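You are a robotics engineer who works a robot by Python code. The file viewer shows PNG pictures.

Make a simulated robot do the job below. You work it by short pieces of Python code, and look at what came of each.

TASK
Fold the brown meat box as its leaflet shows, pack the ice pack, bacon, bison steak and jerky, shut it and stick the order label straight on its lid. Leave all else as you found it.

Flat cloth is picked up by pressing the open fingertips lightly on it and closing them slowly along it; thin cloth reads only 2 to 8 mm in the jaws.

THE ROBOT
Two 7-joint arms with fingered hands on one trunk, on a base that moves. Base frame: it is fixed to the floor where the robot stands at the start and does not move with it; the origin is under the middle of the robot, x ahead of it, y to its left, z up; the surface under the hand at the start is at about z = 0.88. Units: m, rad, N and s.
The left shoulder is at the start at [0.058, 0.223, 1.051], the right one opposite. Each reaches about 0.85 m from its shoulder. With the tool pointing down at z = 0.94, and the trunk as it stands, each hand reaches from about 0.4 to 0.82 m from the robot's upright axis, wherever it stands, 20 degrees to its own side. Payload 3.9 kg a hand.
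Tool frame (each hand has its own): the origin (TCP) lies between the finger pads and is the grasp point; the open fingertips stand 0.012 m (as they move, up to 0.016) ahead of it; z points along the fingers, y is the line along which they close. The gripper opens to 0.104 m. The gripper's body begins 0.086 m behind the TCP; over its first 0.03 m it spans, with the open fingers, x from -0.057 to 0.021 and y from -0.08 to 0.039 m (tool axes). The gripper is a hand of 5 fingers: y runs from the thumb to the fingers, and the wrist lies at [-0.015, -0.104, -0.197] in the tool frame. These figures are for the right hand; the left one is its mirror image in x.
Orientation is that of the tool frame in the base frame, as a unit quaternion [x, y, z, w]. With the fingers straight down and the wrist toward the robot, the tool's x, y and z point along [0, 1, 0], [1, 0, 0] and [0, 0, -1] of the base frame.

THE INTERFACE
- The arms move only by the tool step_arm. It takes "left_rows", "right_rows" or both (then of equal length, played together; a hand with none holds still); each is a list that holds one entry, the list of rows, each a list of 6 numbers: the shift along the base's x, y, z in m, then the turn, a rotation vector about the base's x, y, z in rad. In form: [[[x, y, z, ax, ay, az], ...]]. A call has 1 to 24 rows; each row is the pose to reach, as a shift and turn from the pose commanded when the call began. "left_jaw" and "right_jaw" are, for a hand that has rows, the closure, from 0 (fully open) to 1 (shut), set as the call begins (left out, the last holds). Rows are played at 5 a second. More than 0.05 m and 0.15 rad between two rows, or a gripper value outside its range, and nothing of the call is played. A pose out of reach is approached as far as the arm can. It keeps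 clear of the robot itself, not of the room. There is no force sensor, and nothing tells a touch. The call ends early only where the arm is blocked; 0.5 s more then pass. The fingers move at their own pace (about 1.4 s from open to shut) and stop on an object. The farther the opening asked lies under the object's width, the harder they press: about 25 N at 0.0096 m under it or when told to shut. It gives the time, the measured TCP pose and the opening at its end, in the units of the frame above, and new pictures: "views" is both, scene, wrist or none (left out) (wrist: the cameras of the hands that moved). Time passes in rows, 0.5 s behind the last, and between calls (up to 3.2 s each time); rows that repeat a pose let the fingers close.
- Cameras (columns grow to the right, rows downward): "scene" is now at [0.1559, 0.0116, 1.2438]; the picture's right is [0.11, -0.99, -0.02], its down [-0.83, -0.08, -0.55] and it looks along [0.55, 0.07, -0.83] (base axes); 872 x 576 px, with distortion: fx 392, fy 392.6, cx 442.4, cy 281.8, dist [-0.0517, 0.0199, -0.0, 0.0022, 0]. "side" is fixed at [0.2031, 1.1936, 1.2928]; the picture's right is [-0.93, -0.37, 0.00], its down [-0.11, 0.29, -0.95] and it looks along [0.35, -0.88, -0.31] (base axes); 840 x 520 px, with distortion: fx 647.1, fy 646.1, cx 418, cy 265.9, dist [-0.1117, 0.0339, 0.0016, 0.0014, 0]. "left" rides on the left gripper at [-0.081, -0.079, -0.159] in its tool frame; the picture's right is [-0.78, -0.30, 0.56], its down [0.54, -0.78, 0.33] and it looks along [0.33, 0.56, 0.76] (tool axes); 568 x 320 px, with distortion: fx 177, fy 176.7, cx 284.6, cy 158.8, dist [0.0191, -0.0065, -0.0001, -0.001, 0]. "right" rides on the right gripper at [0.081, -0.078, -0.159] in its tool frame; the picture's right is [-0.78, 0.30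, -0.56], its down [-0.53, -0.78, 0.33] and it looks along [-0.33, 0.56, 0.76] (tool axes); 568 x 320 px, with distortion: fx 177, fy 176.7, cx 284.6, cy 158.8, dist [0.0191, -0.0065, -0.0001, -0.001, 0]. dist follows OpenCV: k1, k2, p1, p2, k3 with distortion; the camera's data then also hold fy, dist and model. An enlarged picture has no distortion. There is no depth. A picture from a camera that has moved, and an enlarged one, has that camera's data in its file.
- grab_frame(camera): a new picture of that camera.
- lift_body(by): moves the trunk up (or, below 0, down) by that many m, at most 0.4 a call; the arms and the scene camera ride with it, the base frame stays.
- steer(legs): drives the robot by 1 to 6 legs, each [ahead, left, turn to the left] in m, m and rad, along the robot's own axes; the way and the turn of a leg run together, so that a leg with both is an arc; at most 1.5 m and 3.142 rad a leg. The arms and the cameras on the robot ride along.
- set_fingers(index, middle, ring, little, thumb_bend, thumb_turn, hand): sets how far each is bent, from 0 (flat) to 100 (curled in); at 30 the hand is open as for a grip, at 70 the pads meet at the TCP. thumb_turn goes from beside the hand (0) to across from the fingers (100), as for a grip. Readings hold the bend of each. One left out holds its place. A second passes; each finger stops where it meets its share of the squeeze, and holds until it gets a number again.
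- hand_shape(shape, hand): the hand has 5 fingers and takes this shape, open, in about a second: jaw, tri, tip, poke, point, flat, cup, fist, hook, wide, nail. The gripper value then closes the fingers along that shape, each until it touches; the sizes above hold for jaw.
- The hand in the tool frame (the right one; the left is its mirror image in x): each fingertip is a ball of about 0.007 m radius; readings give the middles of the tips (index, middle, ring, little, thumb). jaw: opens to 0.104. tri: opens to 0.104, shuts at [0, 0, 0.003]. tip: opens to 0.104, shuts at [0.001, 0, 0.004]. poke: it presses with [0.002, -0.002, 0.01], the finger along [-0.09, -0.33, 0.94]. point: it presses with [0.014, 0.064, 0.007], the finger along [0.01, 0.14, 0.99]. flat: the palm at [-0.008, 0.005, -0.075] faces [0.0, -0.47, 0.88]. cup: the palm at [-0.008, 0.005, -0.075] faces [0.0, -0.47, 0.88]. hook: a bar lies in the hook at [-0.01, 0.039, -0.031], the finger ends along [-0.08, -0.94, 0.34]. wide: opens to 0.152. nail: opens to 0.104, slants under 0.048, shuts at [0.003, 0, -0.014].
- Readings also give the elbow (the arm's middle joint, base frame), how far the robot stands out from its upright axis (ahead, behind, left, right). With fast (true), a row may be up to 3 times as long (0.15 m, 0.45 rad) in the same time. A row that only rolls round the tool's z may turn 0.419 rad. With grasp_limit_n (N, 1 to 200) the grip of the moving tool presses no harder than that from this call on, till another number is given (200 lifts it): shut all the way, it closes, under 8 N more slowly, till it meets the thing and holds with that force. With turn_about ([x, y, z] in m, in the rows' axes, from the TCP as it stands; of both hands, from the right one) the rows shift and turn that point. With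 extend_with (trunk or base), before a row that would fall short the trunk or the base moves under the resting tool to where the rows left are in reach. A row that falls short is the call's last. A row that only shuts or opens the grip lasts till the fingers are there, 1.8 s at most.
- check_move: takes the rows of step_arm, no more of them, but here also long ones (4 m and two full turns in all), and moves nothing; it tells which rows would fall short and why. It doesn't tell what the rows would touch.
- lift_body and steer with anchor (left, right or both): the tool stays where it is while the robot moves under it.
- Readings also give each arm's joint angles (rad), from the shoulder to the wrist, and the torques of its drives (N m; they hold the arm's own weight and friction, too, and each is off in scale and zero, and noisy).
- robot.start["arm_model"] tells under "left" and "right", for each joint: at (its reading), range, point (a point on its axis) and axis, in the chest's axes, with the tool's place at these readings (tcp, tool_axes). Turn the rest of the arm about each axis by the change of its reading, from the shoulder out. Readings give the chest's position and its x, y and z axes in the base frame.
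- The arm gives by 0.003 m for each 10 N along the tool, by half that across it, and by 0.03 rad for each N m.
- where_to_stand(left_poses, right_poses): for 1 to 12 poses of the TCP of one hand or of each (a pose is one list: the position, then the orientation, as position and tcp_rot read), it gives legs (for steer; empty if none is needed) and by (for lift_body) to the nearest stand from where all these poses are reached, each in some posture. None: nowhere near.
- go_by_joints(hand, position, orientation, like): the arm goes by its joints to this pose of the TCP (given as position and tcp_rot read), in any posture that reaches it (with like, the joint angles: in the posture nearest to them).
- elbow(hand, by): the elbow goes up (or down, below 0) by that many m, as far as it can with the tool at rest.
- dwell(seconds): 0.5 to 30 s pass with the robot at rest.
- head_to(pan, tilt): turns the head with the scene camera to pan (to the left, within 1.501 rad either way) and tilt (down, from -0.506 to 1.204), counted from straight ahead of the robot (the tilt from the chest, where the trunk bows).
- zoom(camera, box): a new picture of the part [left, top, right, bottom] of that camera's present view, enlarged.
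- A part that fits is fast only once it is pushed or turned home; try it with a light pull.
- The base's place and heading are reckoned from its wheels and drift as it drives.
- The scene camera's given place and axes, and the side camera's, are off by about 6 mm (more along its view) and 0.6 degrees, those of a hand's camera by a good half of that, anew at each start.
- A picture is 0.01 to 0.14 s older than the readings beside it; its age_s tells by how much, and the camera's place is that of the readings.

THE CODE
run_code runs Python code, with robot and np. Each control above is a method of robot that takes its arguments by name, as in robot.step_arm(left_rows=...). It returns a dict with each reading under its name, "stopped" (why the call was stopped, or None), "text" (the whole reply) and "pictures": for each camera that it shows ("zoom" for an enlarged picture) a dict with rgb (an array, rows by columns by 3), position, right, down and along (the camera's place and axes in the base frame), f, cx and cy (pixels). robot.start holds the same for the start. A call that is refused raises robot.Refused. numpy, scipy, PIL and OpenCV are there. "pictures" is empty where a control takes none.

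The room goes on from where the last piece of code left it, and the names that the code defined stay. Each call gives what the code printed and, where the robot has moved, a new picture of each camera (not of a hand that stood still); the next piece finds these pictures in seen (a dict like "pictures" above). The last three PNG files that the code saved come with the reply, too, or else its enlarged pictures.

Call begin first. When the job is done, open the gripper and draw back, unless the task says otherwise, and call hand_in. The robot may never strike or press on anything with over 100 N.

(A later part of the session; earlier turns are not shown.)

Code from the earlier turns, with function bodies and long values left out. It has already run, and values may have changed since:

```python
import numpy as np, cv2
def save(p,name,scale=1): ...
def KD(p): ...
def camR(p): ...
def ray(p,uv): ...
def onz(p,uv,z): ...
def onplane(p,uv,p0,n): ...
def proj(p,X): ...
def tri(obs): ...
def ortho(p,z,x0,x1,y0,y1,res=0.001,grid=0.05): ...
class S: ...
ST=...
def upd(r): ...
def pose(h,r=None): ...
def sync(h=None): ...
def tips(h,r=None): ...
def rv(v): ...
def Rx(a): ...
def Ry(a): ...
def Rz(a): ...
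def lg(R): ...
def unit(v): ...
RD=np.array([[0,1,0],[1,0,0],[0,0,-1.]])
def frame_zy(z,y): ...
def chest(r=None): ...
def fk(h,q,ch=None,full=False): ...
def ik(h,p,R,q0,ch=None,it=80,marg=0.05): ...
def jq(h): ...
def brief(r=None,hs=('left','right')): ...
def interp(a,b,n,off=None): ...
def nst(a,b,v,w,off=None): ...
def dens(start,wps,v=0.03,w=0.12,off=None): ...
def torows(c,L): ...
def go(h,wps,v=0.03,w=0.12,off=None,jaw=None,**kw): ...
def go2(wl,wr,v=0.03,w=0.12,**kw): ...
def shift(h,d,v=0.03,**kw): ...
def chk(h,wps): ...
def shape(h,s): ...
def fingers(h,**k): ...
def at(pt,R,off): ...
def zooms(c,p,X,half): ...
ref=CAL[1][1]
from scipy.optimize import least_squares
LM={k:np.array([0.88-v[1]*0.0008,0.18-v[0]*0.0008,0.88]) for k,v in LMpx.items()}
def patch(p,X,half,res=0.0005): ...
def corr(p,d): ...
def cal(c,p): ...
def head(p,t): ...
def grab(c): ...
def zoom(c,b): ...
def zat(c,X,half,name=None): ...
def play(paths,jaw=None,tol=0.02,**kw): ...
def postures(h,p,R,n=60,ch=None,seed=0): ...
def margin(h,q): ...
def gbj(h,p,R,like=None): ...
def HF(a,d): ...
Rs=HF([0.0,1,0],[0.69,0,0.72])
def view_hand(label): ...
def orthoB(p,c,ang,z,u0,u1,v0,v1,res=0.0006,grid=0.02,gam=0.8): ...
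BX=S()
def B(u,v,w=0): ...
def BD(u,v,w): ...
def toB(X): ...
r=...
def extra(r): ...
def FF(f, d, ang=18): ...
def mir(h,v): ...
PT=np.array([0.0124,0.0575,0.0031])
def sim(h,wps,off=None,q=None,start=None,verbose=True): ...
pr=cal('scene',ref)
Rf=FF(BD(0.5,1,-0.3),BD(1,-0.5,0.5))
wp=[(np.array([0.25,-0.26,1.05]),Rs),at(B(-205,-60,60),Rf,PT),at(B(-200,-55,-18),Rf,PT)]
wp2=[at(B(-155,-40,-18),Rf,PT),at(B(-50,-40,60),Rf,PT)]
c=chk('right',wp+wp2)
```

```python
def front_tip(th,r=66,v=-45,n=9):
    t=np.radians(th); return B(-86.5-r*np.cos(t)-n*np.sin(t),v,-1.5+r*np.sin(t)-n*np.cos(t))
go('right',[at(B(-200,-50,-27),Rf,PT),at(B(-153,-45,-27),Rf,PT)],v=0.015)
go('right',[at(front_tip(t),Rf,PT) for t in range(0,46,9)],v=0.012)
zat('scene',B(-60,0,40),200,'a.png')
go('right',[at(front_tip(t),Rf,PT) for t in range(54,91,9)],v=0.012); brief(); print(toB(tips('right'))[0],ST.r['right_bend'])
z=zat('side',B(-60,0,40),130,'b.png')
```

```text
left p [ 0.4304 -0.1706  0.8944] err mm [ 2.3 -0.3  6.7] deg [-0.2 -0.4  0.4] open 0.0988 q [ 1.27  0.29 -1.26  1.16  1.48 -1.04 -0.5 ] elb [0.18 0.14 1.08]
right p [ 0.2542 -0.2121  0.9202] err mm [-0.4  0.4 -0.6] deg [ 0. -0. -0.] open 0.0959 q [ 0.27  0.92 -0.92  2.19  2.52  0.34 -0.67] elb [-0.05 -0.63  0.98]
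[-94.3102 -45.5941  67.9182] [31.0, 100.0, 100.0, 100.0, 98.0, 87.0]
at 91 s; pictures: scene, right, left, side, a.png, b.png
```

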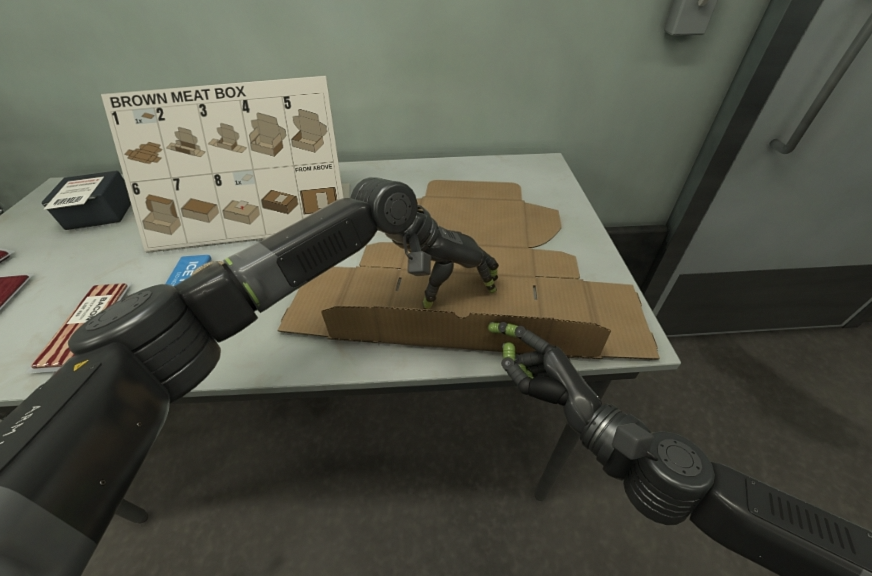

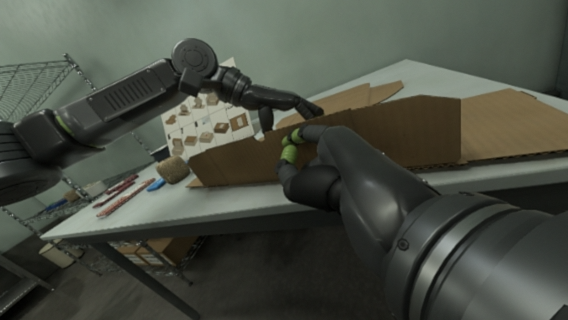

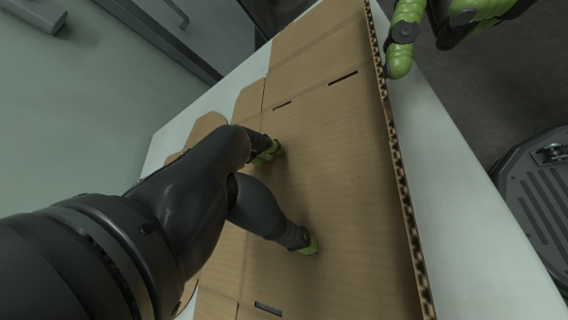

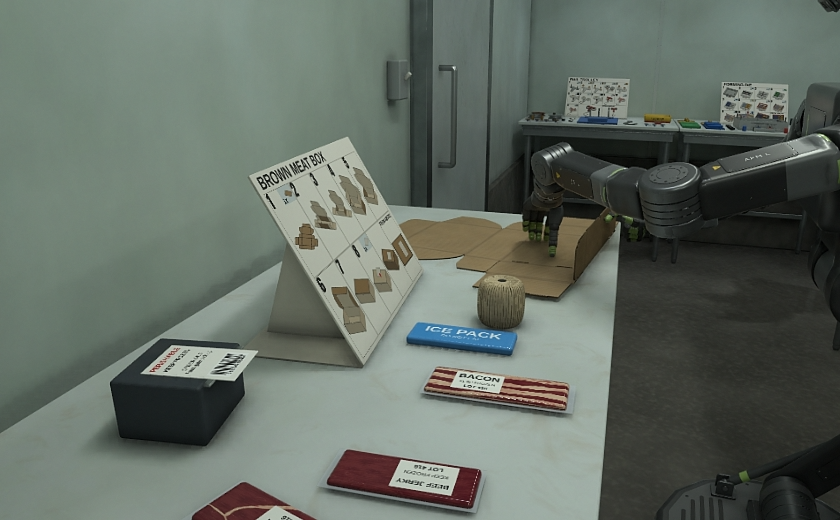

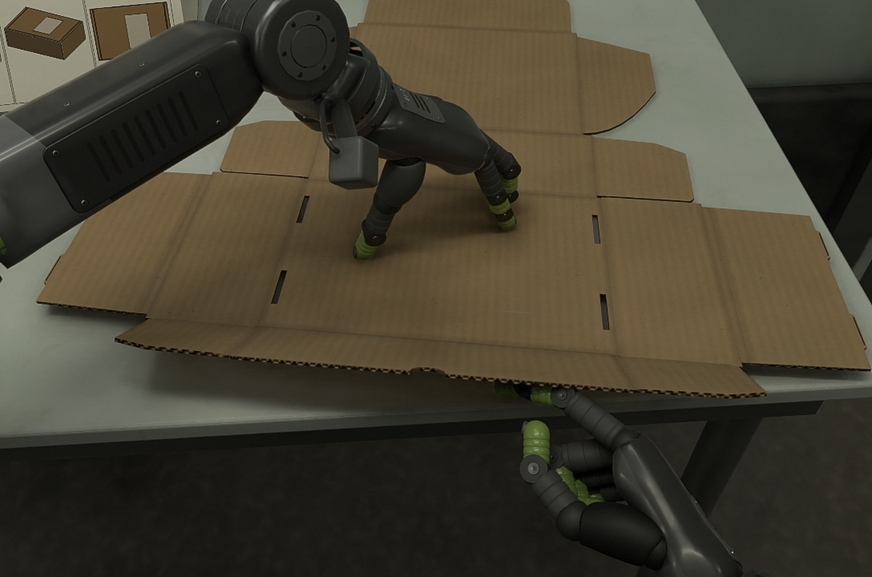

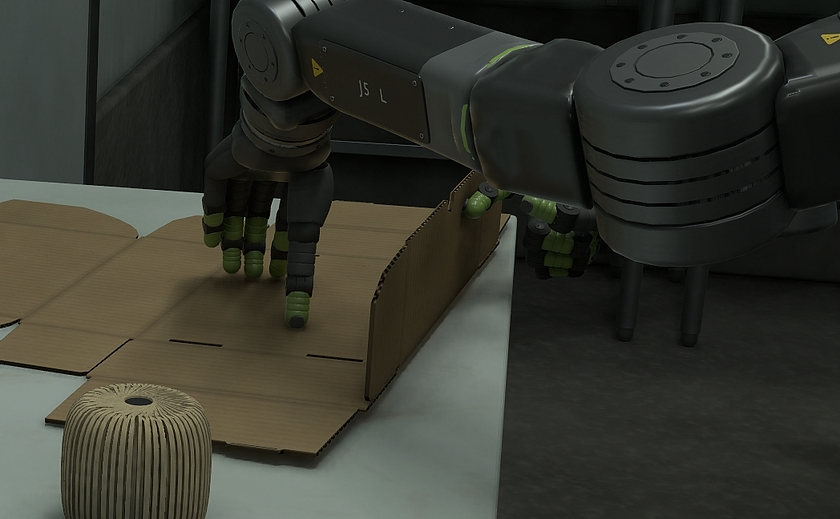

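```python
open('/workdir/lib4.py','w').write('''
def mk_panels():
    P={}
    P['floor']=(None,None,None,[(-86.5,-129),(-86.5,129),(86.5,129),(86.5,-129)])
    P['F']=('floor',(-86.5,0),(0,1,0),[(-86.5,-126),(-86.5,126),(-170,126),(-170,10),(-161,0),(-170,-10),(-170,-126)])
    P['K']=('floor',(86.5,0),(0,-1,0),[(86.5,-126),(86.5,126),(169,126),(169,-126)])
    P['D']=('K',(169,0),(0,-1,0),[(169,-118),(169,118),(339,118),(339,-118)])
    P['T']=('D',(339,0),(0,-1,0),[(339,-112),(339,112),(397,112),(411,106),(417,92),(417,-92),(411,-106),(397,-112)])
    for n,s in (('l',1),('r',-1)):
        P['F'+n]=('F',(0,126*s),(s,0,0),[(-89.5,126*s),(-89.5,207*s),(-152,207*s),(-164,183*s),(-168,126*s)])
        P['K'+n]=('K',(0,126*s),(s,0,0),[(89.5,126*s),(89.5,207*s),(152,207*s),(164,183*s),(168,126*s)])
        P['D'+n]=('D',(0,118*s),(s,0,0),[(171,118*s),(178,141*s),(196,160*s),(243,191*s),(306,191*s),(332,118*s)])
        P['O'+n]=('floor',(0,129*s),(s,0,0),[(-87.5,129*s),(-87.5,212*s),(87.5,212*s),(87.5,129*s)])
        P['S'+n]=('O'+n,(0,212*s),(s,0,0),[(-84,212*s),(-84,219*s),(84,219*s),(84,212*s)])
        P['I'+n]=('S'+n,(0,219*s),(s,0,0),[(-84,219*s),(-81,300*s),(81,300*s),(84,219*s)])
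    return P
PAN=mk_panels()
def ptf(name,A):
    par,h,ax,_=PAN[name]
    if par is None: return np.eye(3),np.zeros(3)
    R0,t0=ptf(par,A); h=np.array([h[0],h[1],-1.4]); Q=rv(np.array(ax)*np.radians(A.get(name,0)))
    return R0@Q,t0+R0@(h-Q@h)
def pp(name,u,v,n=0,A=None,**kw):
    # point on a panel given in flat coordinates; n = mm off its inner face; result in box mm
    A=dict(ANG if A is None else A); A.update(kw); R,t=ptf(name,A); return R@np.array([u,v,n],float)+t
def PW(name,u,v,n=0,A=None,**kw): return B(*pp(name,u,v,n,A,**kw))
def overlay(p,name=None,A=None,gam=0.8,only=None,extra_pts=()):
    im=np.clip((np.asarray(p['rgb'])/255.)**gam*255,0,255).astype(np.uint8).copy()
    for k,(par,h,ax,poly) in PAN.items():
        if only and k not in only: continue
        X=np.array([PW(k,u,v,0,A) for u,v in poly])
        if ((X-p['position'])@p['along']).min()<0.02: continue
        uv=proj(p,X)
        if np.abs(uv).max()>1e4: continue
        cv2.polylines(im,[np.round(uv*8).astype(np.int32)],True,(0,255,255),1,cv2.LINE_AA,3)
    for X in extra_pts:
        uv=proj(p,X)[0]; cv2.circle(im,(int(uv[0]),int(uv[1])),4,(255,0,255),1)
    if name: save(im,name)
    return im
def fitbox(obs,free,pose=True,apply=True):
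    # obs: (picture, panel, u, v, pixel)
    c0,a0=BX.c.copy(),BX.a
    def setx(x):
        if pose: BX.c=c0+np.array([x[-3],x[-2],0])/1000; BX.a=a0+x[-1]
        A=dict(ANG); A.update({k:x[i] for i,k in enumerate(free)}); return A
    def f(x):
        A=setx(x); out=[]
        for p,k,u,v,uv in obs:
            o,d=ray(p,uv); w=PW(k,u,v,0,A)-o; out.append((w-d*(w@d))*1000)
        return np.concatenate(out)
    s=least_squares(f,[ANG.get(k,0) for k in free]+([0,0,0] if pose else []),loss='soft_l1',diff_step=None)
    A=setx(s.x); print('fit',{k:round(A[k],1) for k in free},BX.c,round(BX.a,2),'res',np.round(np.linalg.norm(s.fun.reshape(-1,3),axis=1),1))
    if apply: ANG.update(A)
    else: BX.c,BX.a=c0,a0
def force(h,tau0,r=None):
    r=r or ST.r; x,Q,P,A=fk(h,r[h+'_joint angles'],full=True); J=np.cross(A,x-P)
    return -np.linalg.lstsq(J,np.array(r[h+'_joint torques'])-np.array(tau0),rcond=None)[0]
''')
ANG={}
exec(open('/workdir/lib4.py').read())
go('right',[at(B(-175,-45,60),Rf,PT)],v=0.015); upd(robot.dwell(seconds=1.5))
ANG['F']=70
z1=zat('scene',B(0,0,40),200); overlay(z1,'a.png')
z2=zat('side',B(-60,0,40),130,'b.png')
```

```text
at 95 s; pictures: scene, right, side, a.png, b.png
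```

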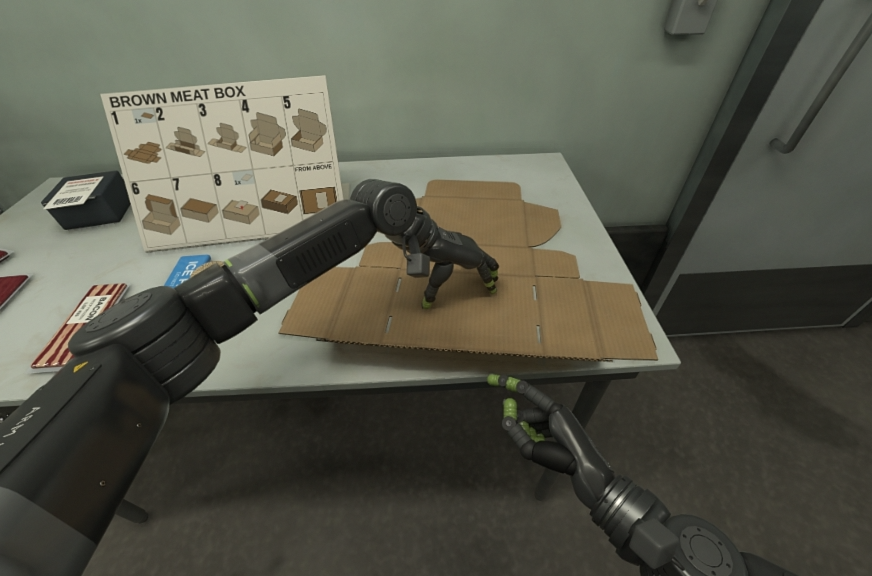

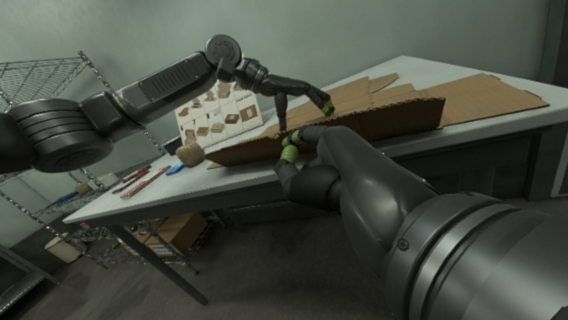

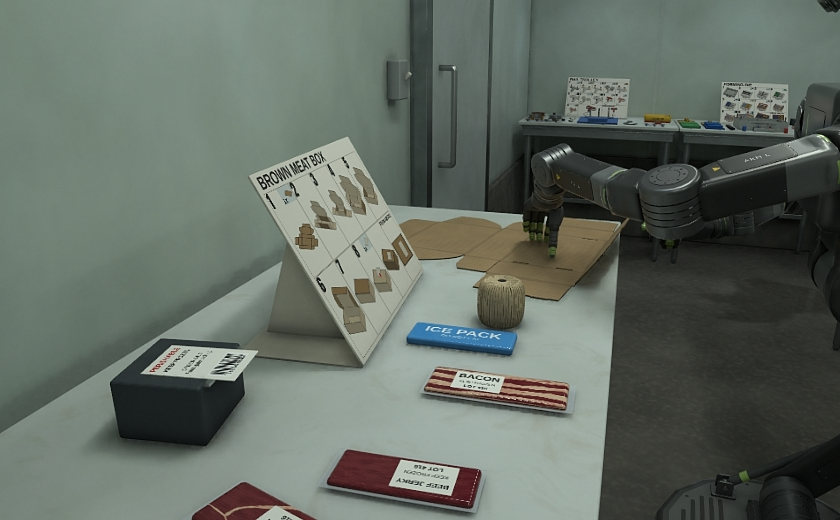

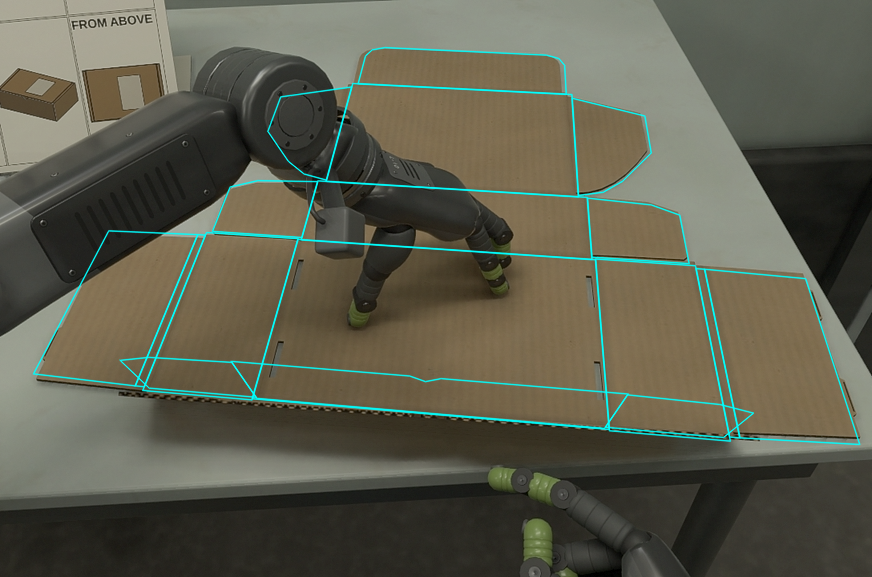

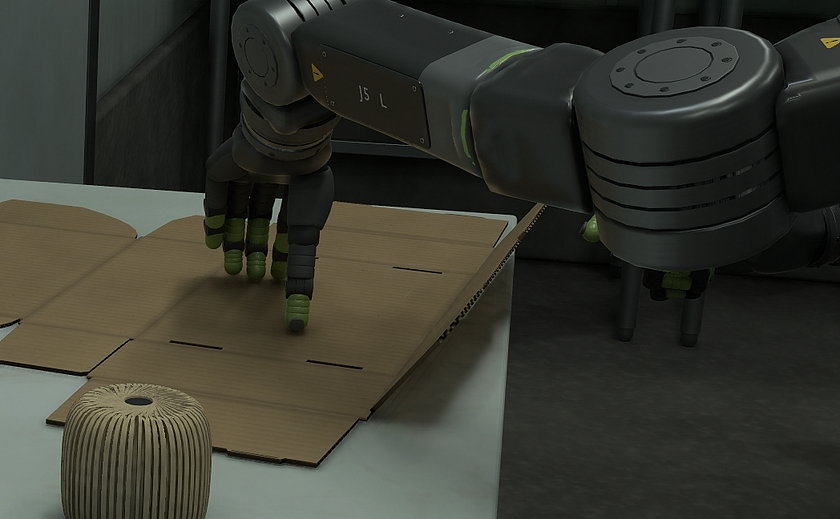

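```python
fitbox([(z1,'Fl',-152,207,(119,393)),(z1,'Fr',-152,-207,(758,437)),(z1,'Ir',-81,-300,(858,437)),(z1,'Il',-81,300,(38,379)),(z1,'Ir',81,-300,(804,274)),(z1,'floor',46,122.5,(297,274)),(z1,'floor',46,-122.5,(590,291)),(z1,'floor',-46,122.5,(277,359))],['F'])
Rh=Rz(BX.a-78)@RD
c=ST.cmd['left']
go('left',[(c[0]+[0,0,0.02],c[1]),(B(32,10,25),Rh),(B(32,10,12),Rh)],v=0.02); t0=ST.r['left_joint torques']
go('left',[(B(32,10,3.5),Rh)],v=0.005); print(force('left',t0),toB(tips('left'))[[0,1,4]])
go('right',[at(front_tip(t),Rf,PT) for t in range(45,136,9)],v=0.012); brief(); print(toB(tips('right'))[0],ST.r['right_bend'])
z=zat('side',B(-60,0,40),130,'a.png')
go('right',[at(front_tip(t),Rf,PT) for t in range(126,60,-12)],v=0.02); upd(robot.dwell(seconds=1.5))
ANG['F']=90
z1=zat('scene',B(0,0,40),200); overlay(z1,'b.png')
```

```text
fit {'F': np.float64(53.3)} [ 0.4073 -0.1801  0.8825] -5.12 res [0.5 1.1 2.4 2.3 0.7 0.5 0.8 1.3]
[0.6573 1.6646 9.2232] [[ 38.3727 -48.9674   8.9078]
 [ 54.9882 -46.2987   8.2069]
 [ 19.3411  68.5808   8.9342]]
left p [ 0.443  -0.1729  0.8921] err mm [2.9 0.1 6.1] deg [-1.1 -0.5  0.5] open 0.0972 q [ 1.28  0.19 -1.19  0.93  1.61 -1.15 -0.87] elb [0.19 0.11 1.08]
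right p [ 0.3049 -0.2185  0.9094] err mm [0.3 2.3 1.6] deg [-0.  -0.3  0. ] open 0.0002 q [ 0.38  0.87 -0.94  2.02  2.52  0.24 -0.62] elb [-0.03 -0.62  0.98]
[-42.0554 -46.3427  58.6956] [28.0, 100.0, 100.0, 100.0, 98.0, 87.0]
at 104 s; pictures: scene, right, left, side, a.png, b.png
```

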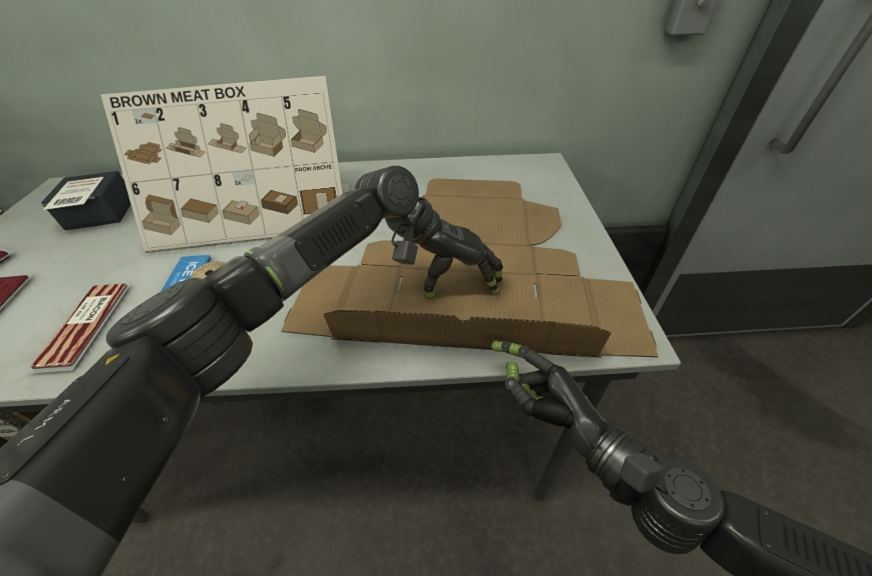

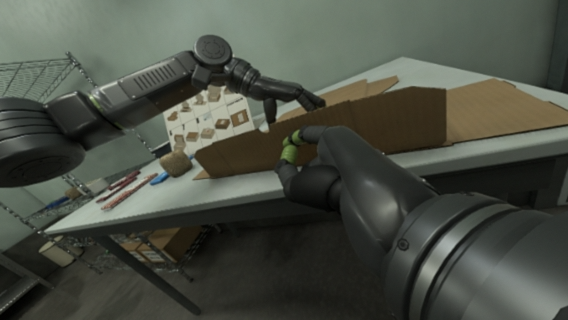

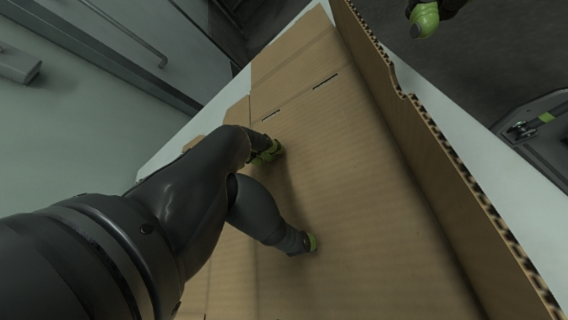

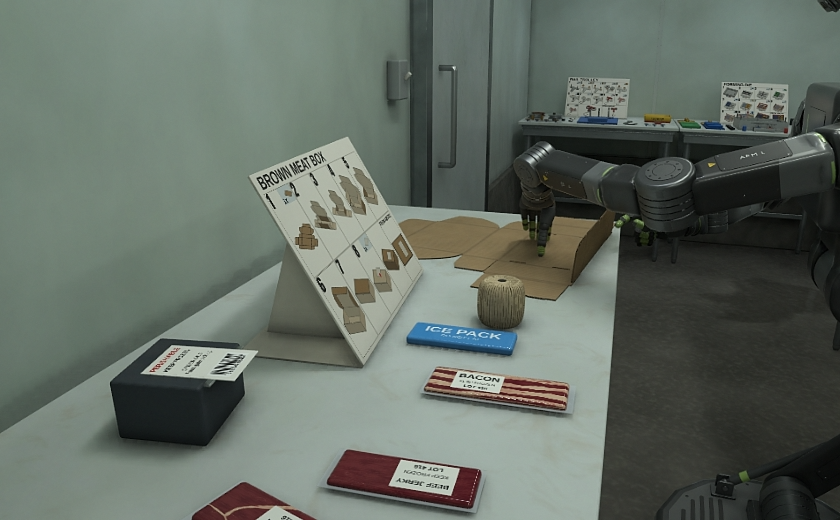

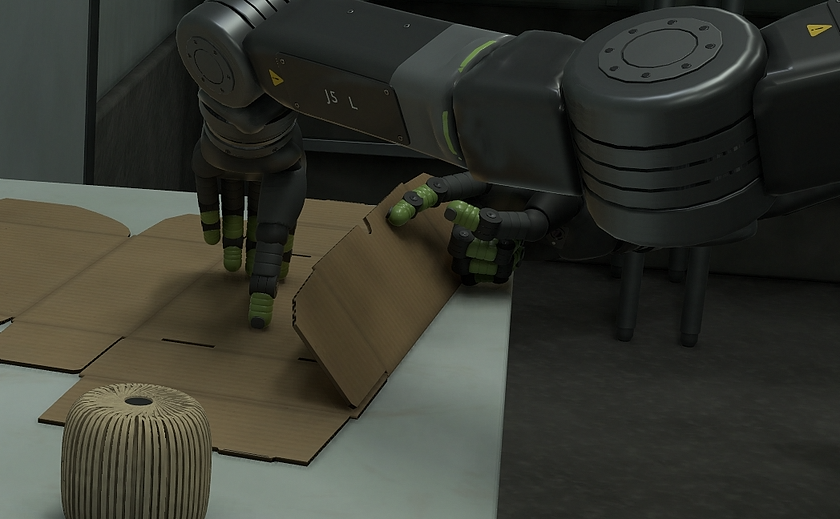

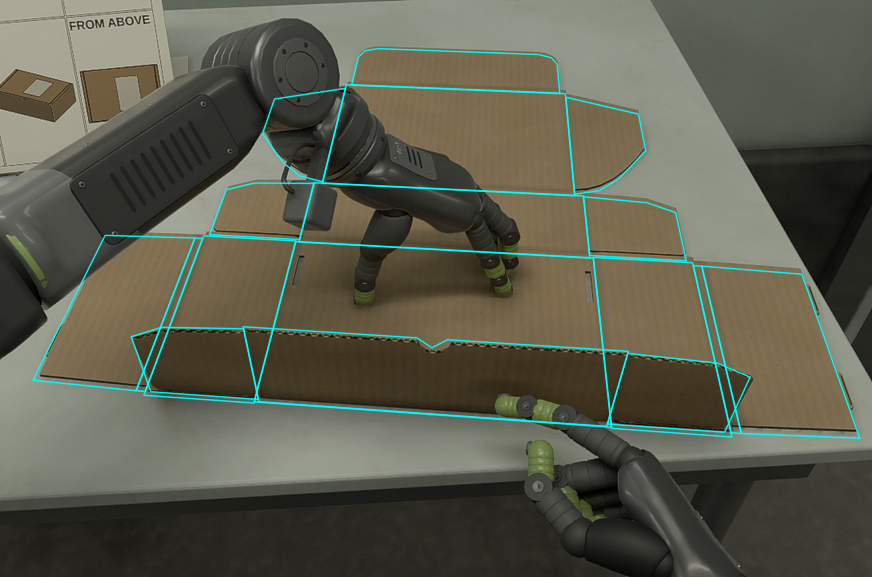

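```python
t=tips('right')[0]
z=zat('scene',t,40); 
im=overlay(z,None,only=['x'],gam=0.6,extra_pts=[t]); save(im,'a.png')
z=zat('left',t,35); im=overlay(z,None,only=['x'],gam=0.6,extra_pts=[t]); save(im,'b.png')
print(z['f'],np.linalg.norm(z['position']-t))
```

```text
1450.2 0.17203584768017788
at 104 s; pictures: a.png, b.png
```

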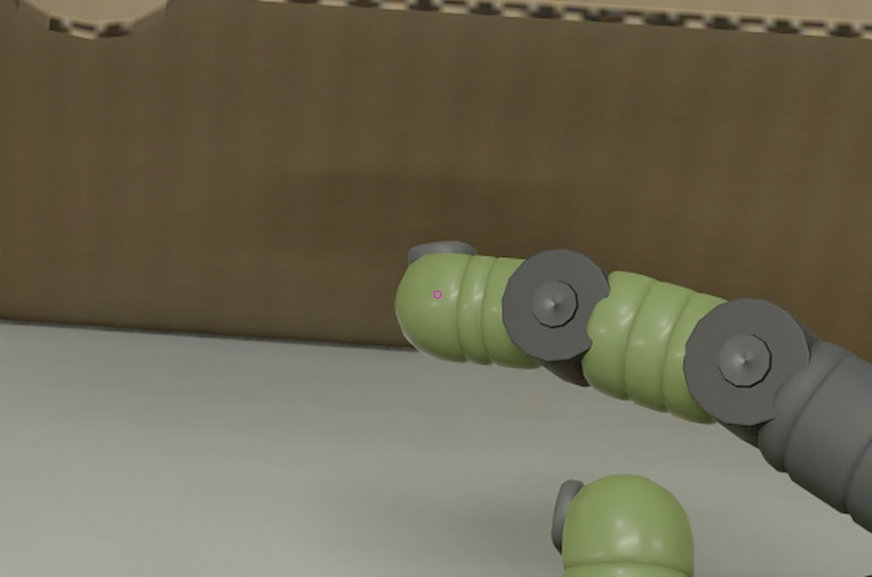

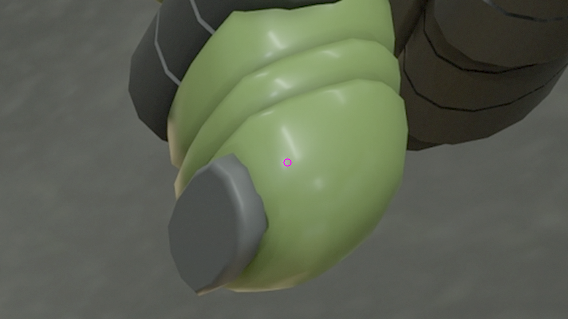

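```python
open('/workdir/lib5.py','w').write('''
KN=np.array([[0.008,0.029,-0.082],[-0.011,0.031,-0.079],[-0.029,0.029,-0.081],[-0.046,0.022,-0.087]])
FL=[0.0895,0.096,0.0895,0.075]
def chain(k,t,Ls,dors,c=0.6):
    d=np.linalg.norm(t-k); lo,hi=0,2.0
    def pl(a):
        an=np.array([0,a,a*(1+c)]); return np.cumsum(np.stack([Ls*np.cos(an),-Ls*np.sin(an)],1),0)
    for _ in range(18):
        m=(lo+hi)/2
        if np.linalg.norm(pl(m)[-1])>d: lo=m
        else: hi=m
    P=pl(lo); e=unit(t-k); n=unit(dors-e*(dors@e)); a=-np.arctan2(P[-1,1],P[-1,0])
    P=P@np.array([[np.cos(a),np.sin(a)],[-np.sin(a),np.cos(a)]])
    return [k,k+P[0,0]*e+P[0,1]*n,k+P[1,0]*e+P[1,1]*n,t]
def hand_spheres(h,T=None):
    T=np.array(ST.r[h+'_fingertips'] if T is None else T,float); T=np.array([mir(h,t) for t in T]); out=[]
    def seg(a,b,ra,rb,nm,n=4):
        for s in np.linspace(0,1,n,endpoint=False): out.append((a+(b-a)*s,ra+(rb-ra)*s,nm))
    for i,nm in enumerate(['idx','mid','ring','lit']):
        e=unit(T[i]-KN[i]); C=chain(KN[i],T[i],FL[i]*np.array([0.52,0.295,0.185]),np.cross(e,[1,0,0]))
        seg(C[0],C[1],0.011,0.008,nm+'1',5); seg(C[1],C[2],0.008,0.0072,nm+'2',3); seg(C[2],C[3],0.0072,0.007,nm+'3',2); out.append((T[i],0.007,nm+'T'))
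        b=np.array([-0.015+(KN[i][0]+0.019)*0.5,-0.045,-0.122]); seg(b,KN[i]-np.array([0,0.004,0.0]),0.022,0.012,'palm',7)
    tb=np.array([0.006,-0.032,-0.098]); C=chain(tb,T[4],np.array([0.046,0.037,0.023]),np.array([0.5,-1,-0.5]),1.0)
    seg(C[0],C[1],0.015,0.013,'th1',4); seg(C[1],C[2],0.010,0.0085,'th2',4); seg(C[2],C[3],0.008,0.0075,'th3',3); out.append((T[4],0.0075,'thT'))
    seg(np.array([-0.015,-0.058,-0.135]),np.array([-0.015,-0.104,-0.197]),0.034,0.04,'flange',4); out.append((np.array([-0.015,-0.104,-0.197]),0.048,'wrist'))
    out.append((np.array([0.085,-0.085,-0.168]),0.028,'cam')); out.append((np.array([0.05,-0.095,-0.18]),0.02,'cam'))
    return np.array([mir(h,o[0]) for o in out]),np.array([o[1] for o in out]),[o[2] for o in out]
def body(h,ps,q=None,HS=None):
    C,r,n=HS or hand_spheres(h); C=ps[0]+C@ps[1].T
    if q is not None:
        P=fk(h,q,full=True)[2]; s=np.linspace(0.15,1,8)[:,None]
        C=np.vstack([C,P[5]+(P[3]-P[5])*s,P[3]+(P[2]-P[3])*s]); r=np.r_[r,np.linspace(0.045,0.068,8),np.full(8,0.06)]; n=n+['fore']*8+['upper']*8
    return C,r,n
def polyd(P2,poly):
    poly=np.array(poly,float); a=poly; b=np.roll(poly,-1,0); e=b-a
    w=P2[:,None]-a[None]; t=np.clip((w*e).sum(2)/(e*e).sum(1),0,1); d=np.linalg.norm(w-t[...,None]*e,axis=2).min(1)
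    c=((a[:,1]>P2[:,1:2])!=(b[:,1]>P2[:,1:2]))&(P2[:,0:1]<a[:,0]+e[:,0]*(P2[:,1:2]-a[:,1])/np.where(e[:,1]==0,1e-9,e[:,1]))
    return np.where(c.sum(1)%2==1,0,d)
OBST={}
def clear(C,r,n,A=None,thr=12,skip=()):
    A=ANG if A is None else A; Q=toB(C); r=r*1000; res=[]
    def add(k,d):
        if k in skip: return
        d=d-r; best={}
        for i in np.where(d<thr)[0]:
            if n[i] not in best or d[i]<best[n[i]]: best[n[i]]=d[i]
        if best: res.append(k+':'+','.join('%s %.0f'%x for x in sorted(best.items(),key=lambda x:x[1])[:3]))
    for k in PAN:
        R,t=ptf(k,A); L=(Q-t)@R; add(k,np.hypot(polyd(L[:,:2],PAN[k][3]),L[:,2]+1.4)-1.4)
    for k,f in OBST.items(): add(k,f(C)*1000)
    return '  '.join(res)
def prism(poly,z0,z1): return lambda C: np.hypot(polyd(C[:,:2],poly),np.maximum(0,np.maximum(z0-C[:,2],C[:,2]-z1)))
def plan(h,wps,As=None,T=None,q=None,start=None,thr=12,off=None,other=True,skip=()):
    HS=hand_spheres(h,T); q=jq(h) if q is None else q; a=start or ST.cmd[h]
    o='left' if h=='right' else 'right'; Co,ro,no=body(o,pose(o),jq(o))
    for i,b in enumerate(wps):
        mm=9
        for p,R in dens(a,[b],off=off):
            q,e=ik(h,p,R,q); mm=min(mm,margin(h,q))
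        a=b; C,r,n=body(h,b,q,HS); A=dict(ANG); A.update(As[i] if As else {})
        D=np.linalg.norm(C[:,None]-Co[None],axis=2)-r[:,None]-ro[None]; j=np.unravel_index(D.argmin(),D.shape)
        print(i,np.round(q,1),'m%.2f'%mm,('E%.3f'%e if e>1e-3 else ''),clear(C,r,n,A,thr,skip),('OTHER %s-%s %.0f'%(n[j[0]],no[j[1]],D.min()*1000) if other and D.min()<0.04 else ''))
    return q
def draw_body(p,im,h,ps=None,q=None,T=None):
    C,r,n=body(h,ps or pose(h),q,hand_spheres(h,T)); uv=proj(p,C); d=(C-p['position'])@p['along']
    for a,b,c in zip(uv,r,d):
        if c>0.03 and np.abs(a).max()<1e4: cv2.circle(im,(int(a[0]),int(a[1])),int(b/c*p['f']),(255,0,255),1,cv2.LINE_AA)
    return im
''')
exec(open('/workdir/lib5.py').read())
TABLE=np.array([[0.2947,-0.5042],[0.985,-0.4625],[0.90,0.90],[0.208,0.86]])
OBST['table']=prism(TABLE,0.86,0.8797)
OBST['ball']=prism([(0.435+0.04*np.cos(a),0.245+0.04*np.sin(a)) for a in np.arange(0,6.28,0.5)],0.88,0.96)
OBST['leaflet']=prism([(0.63,0.05),(0.82,0.07),(0.76,0.50),(0.56,0.47)],0.88,1.17)
im=overlay(z1,None,only=['x']); draw_body(z1,im,'left',q=jq('left')); draw_body(z1,im,'right',q=jq('right')); save(im,'a.png')
print(clear(*body('left',pose('left'),jq('left'))))
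```

```text
floor:thT -0,midT 1,idxT 2  K:ringT 10  table:thT 3,midT 3,idxT 5
at 104 s; pictures: a.png
```

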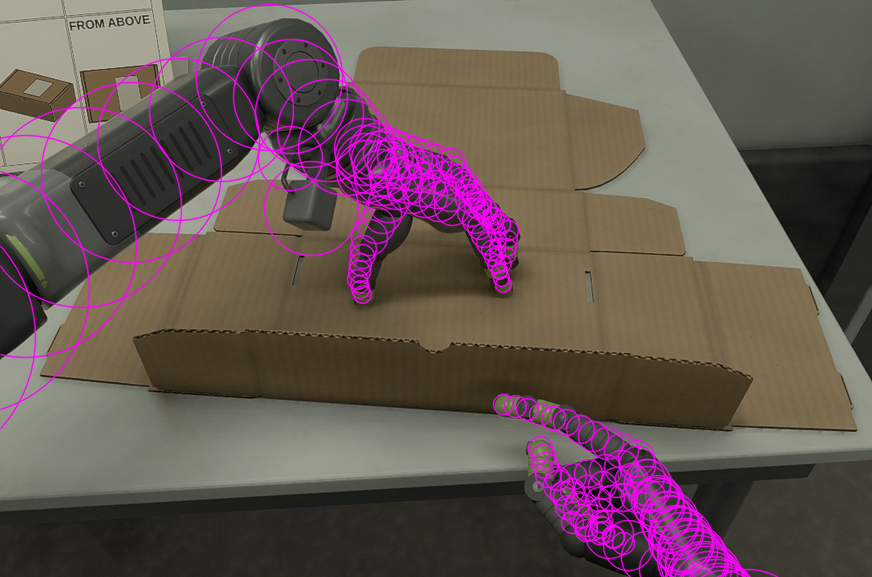

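```python
c=ST.cmd['left']
go('left',[(c[0]+[0,0,0.06],c[1]),(np.array([0.33,-0.02,1.10]),Rz(-55)@RD)])
go('right',[at(B(-170,-100,170),Rf,PT),(np.array([0.28,-0.33,1.08]),Rz(60)@RD)]); shape('right','jaw'); brief()
r=upd(robot.steer(legs=[[0.115,-0.125,0.0]])); print(r['stopped'],r['robot x, y, heading'],extra(r)); sync(); brief()
head(0,1.0)
z1=zat('scene',B(60,0,20),330); overlay(z1,'a.png')
```

```text
NOTE ['right hand out of reach, approached as far as the arm can: row 4 (row 4: joint 4 at its end (1 is at the shoulder); short by 0.015 m and 0.0 rad)']
left p [ 0.3303 -0.0212  1.101 ] err mm [ 0.3 -1.2  1. ] deg [-0.2 -0.1 -0.2] open 0.0971 q [ 1.52  0.82 -1.08  1.82  1.61 -1.36  0.04] elb [0.12 0.29 1.17]
right p [ 0.1937 -0.2477  0.9908] err mm [-86.3  82.3 -89.2] deg [ 69.2  16.8 -50. ] open 0.096 q [ 0.19  1.24 -0.85  2.52  2.49  0.46 -0.52] elb [-0.08 -0.68  1.06]
Traceback (most recent call last):
  File "code27", line 3, in <module>
    go('right',[at(B(-170,-100,170),Rf,PT),(np.array([0.28,-0.33,1.08]),Rz(60)@RD)]); shape('right','jaw'); brief()
    ~~^^^^^^^^^^^^^^^^^^^^^^^^^^^^^^^^^^^^^^^^^^^^^^^^^^^^^^^^^^^^^^^^^^^^^^^^^^^^^^
RuntimeError: stopped/short: None
at 109 s; pictures: scene, right, left, side
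```

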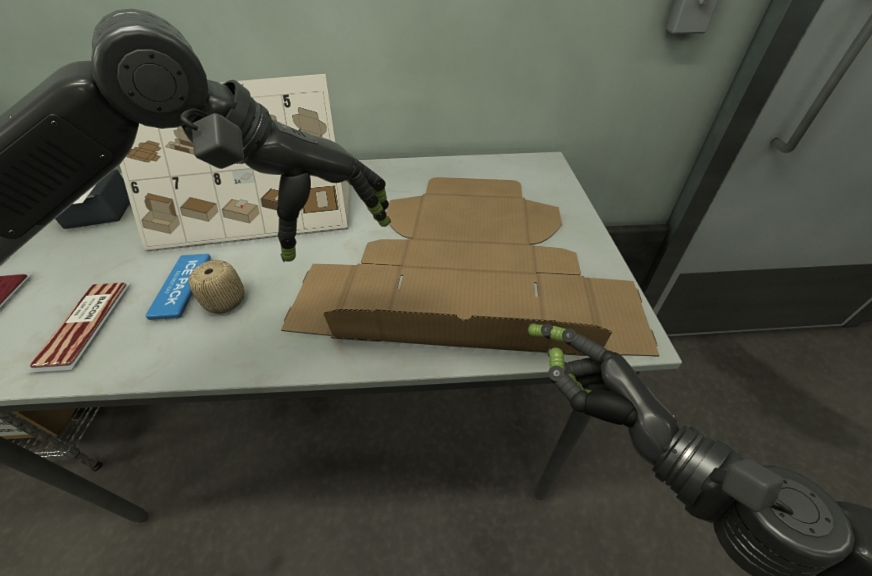

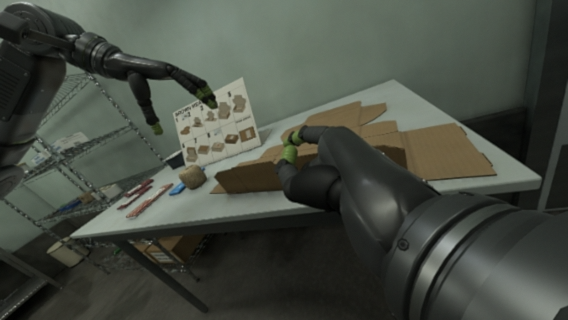

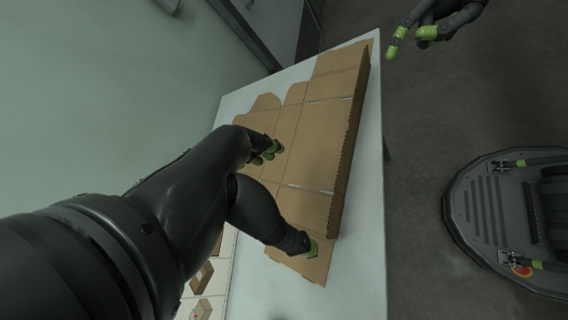

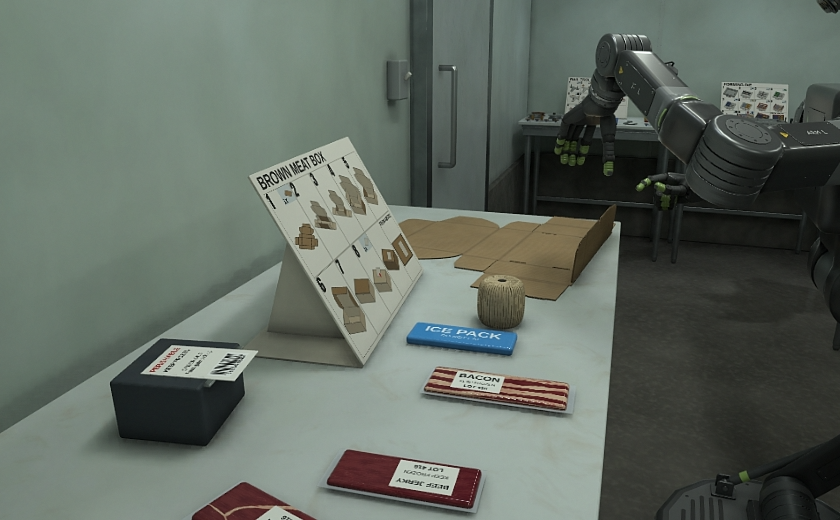

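```python
open('/workdir/lib6.py','w').write('''
def prechk(h,wps):
    wps=list(wps)
    if len(wps)>24: wps=[wps[int(i)] for i in np.linspace(0,len(wps)-1,24)]
    c=chk(h,wps)
    if not c.startswith('every'): raise RuntimeError('precheck: '+c[:330])
def go(h,wps,v=0.03,w=0.12,off=None,jaw=None,check=True,**kw):
    wps=[(np.array(p,float),R) for p,R in wps]
    if check: prechk(h,wps)
    return play({h:dens(ST.cmd[h],wps,v,w,off)},None if jaw is None else {h:jaw},**kw)
def drive(a,l,t=0.0,**kw):
    r=upd(robot.steer(legs=[[a,l,t]],**kw)); print('drive',r['stopped'],r['robot x, y, heading'],extra(r))
    for h in ('left','right'):
        if kw.get('anchor') not in (h,'both'): sync(h)
def lift(by,**kw):
    r=upd(robot.lift_body(by=by,**kw)); print('lift',r['stopped'],r['chest position'],extra(r))
    for h in ('left','right'):
        if kw.get('anchor') not in (h,'both'): sync(h)
def wait(s=0.5): return upd(robot.dwell(seconds=s))
''')
exec(open('/workdir/lib6.py').read())
Rp=frame_zy([0.5,0.85,-0.3],[0.85,-0.5,0])
wp=[(np.array([0.24,-0.32,1.02]),ST.cmd['right'][1]),(np.array([0.33,-0.42,1.06]),Rp)]
plan('right',wp); go('right',wp); shape('right','jaw'); brief()
drive(0.115,-0.125); brief()
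head(0,1.0)
z1=zat('scene',B(60,0,20),330); overlay(z1,'a.png')
```

```text
0 [ 0.1  1.5 -0.6  2.4  2.2  0.2  0.1] m0.05   
1 [-0.4  1.7  0.1  2.2  2.8  0.3  0.1] m0.05   
left p [ 0.3316 -0.0222  1.1006] err mm [ 1.6 -2.2  0.6] deg [-0.2 -0.1 -0.2] open 0.0971 q [ 1.55  0.83 -1.1   1.82  1.62 -1.35  0.04] elb [0.12 0.3  1.18]
right p [ 0.3305 -0.423   1.0596] err mm [ 0.5 -3.  -0.4] deg [ 0.1 -0.3  0.1] open 0.0984 q [-0.2   1.63 -0.07  2.24  2.88  0.32  0.01] elb [-0.09 -0.71  1.19]
drive None [-0.0217, -0.285, 0.002] []
left p [ 0.4453 -0.1521  1.0998] err mm [0. 0. 0.] deg [0. 0. 0.] open 0.0971 q [ 1.55  0.83 -1.1   1.82  1.62 -1.35  0.04] elb [0.23 0.16 1.17]
right p [ 0.4448 -0.5518  1.0588] err mm [0. 0. 0.] deg [0. 0. 0.] open 0.1037 q [-0.2   1.63 -0.07  2.24  2.88  0.32  0.01] elb [ 0.02 -0.84  1.19]
at 120 s; pictures: scene, right, left, side, a.png
```

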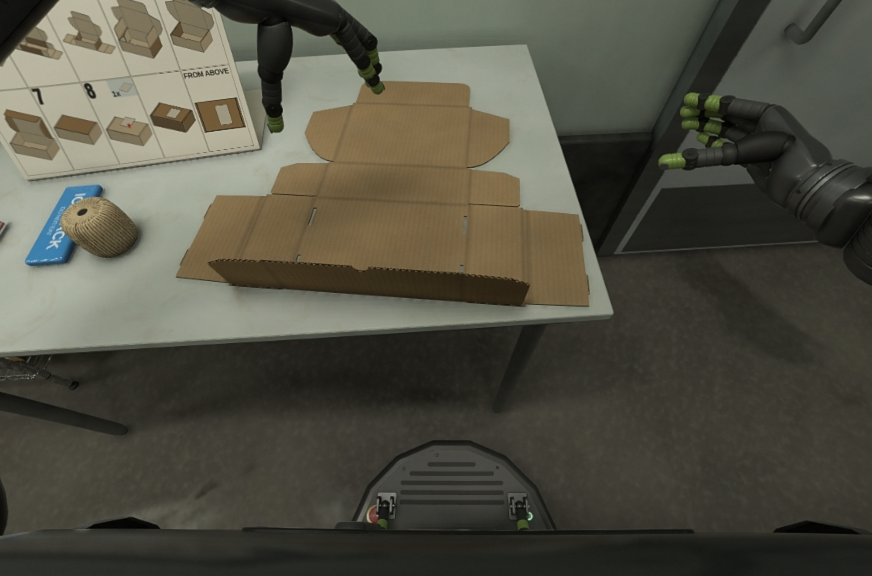

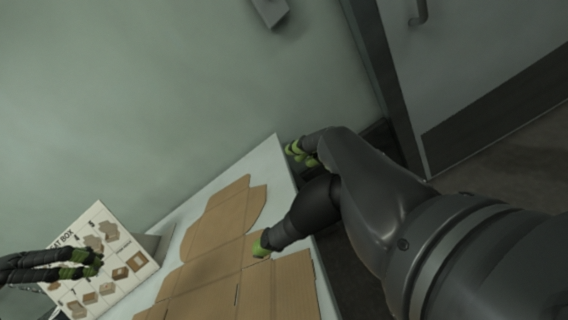

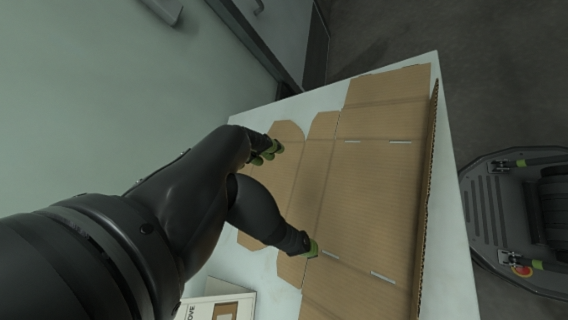

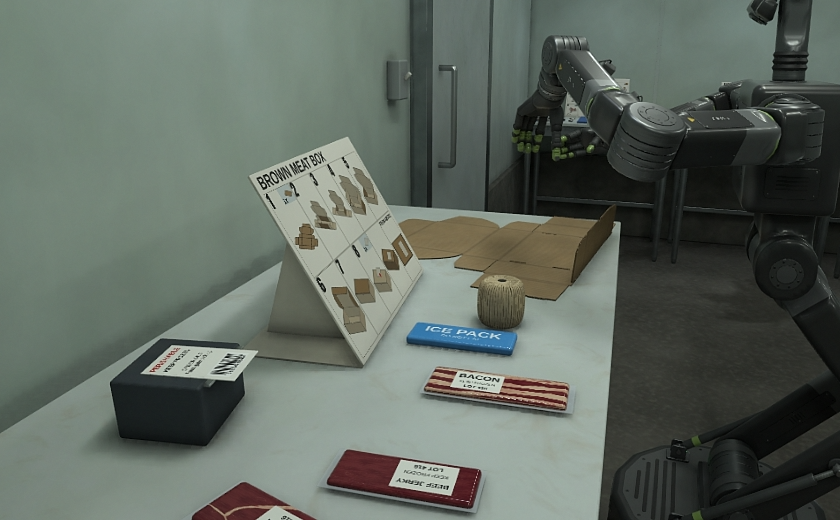

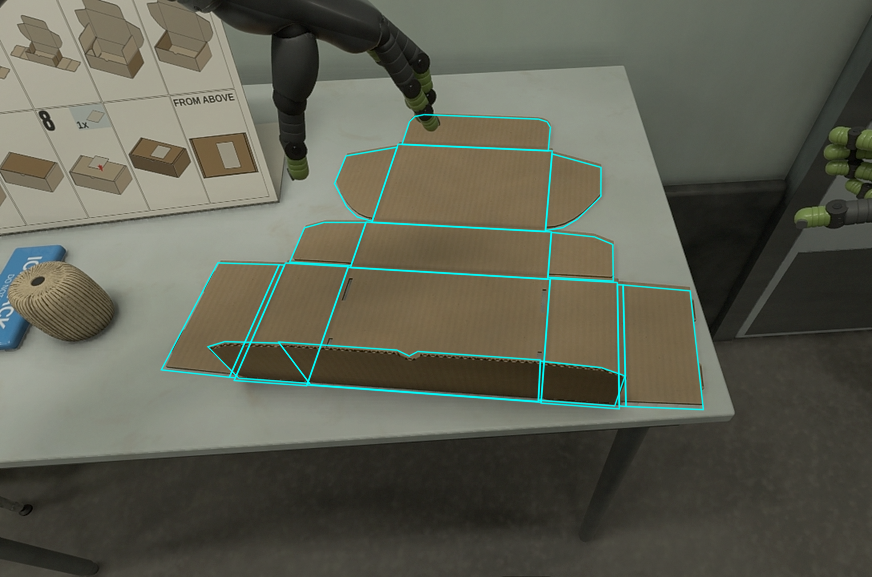

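```python
BX.c[:2]=[0.411,-0.180]; ANG['F']=87
Rh=Rz(BX.a-72)@RD
wp=[(B(15,0,110),Rh),(B(15,0,14),Rh)]
plan('left',wp); go('left',wp); t0=ST.r['left_joint torques']
go('left',[(B(15,0,4.5),Rh)],v=0.005); print(force('left',t0),toB(tips('left'))[[0,1,4]])
def drag(h,c,a,v=0.012):
    p,R=ST.cmd[h]; Q=Rz(a-BX.a); c=np.array([c[0],c[1],BX.c[2]])
    go(h,[(c+Q@(p-BX.c),Q@R)],v=v,w=0.04); BX.c=c; BX.a=a
drag('left',[0.411,-0.24],-6); print(force('left',t0),toB(tips('left'))[[0,1,4]])
z1=zat('scene',B(60,0,20),330); overlay(z1,'a.png')
```

```text
0 [ 1.3  0.8 -1.2  1.8  1.7 -1.2 -0.4] m0.68   
1 [ 1.2  0.8 -1.2  1.8  1.6 -1.1 -0.5] m0.70  floor:midT 3,idxT 5,thT 6  table:midT 6,idxT 7,thT 8 
[-0.2954 -0.0018  9.1061] [[ 27.2787 -54.8421   9.0101]
 [ 42.4964 -49.2464   8.6092]
 [ -3.8167  59.9881   9.027 ]]
[-0.0107  3.7368  7.1771] [[ 30.0695 -54.5862   9.3257]
 [ 47.4457 -51.0376   8.1702]
 [ -1.6523  60.0723   9.1085]]
at 129 s; pictures: scene, left, side, a.png
```

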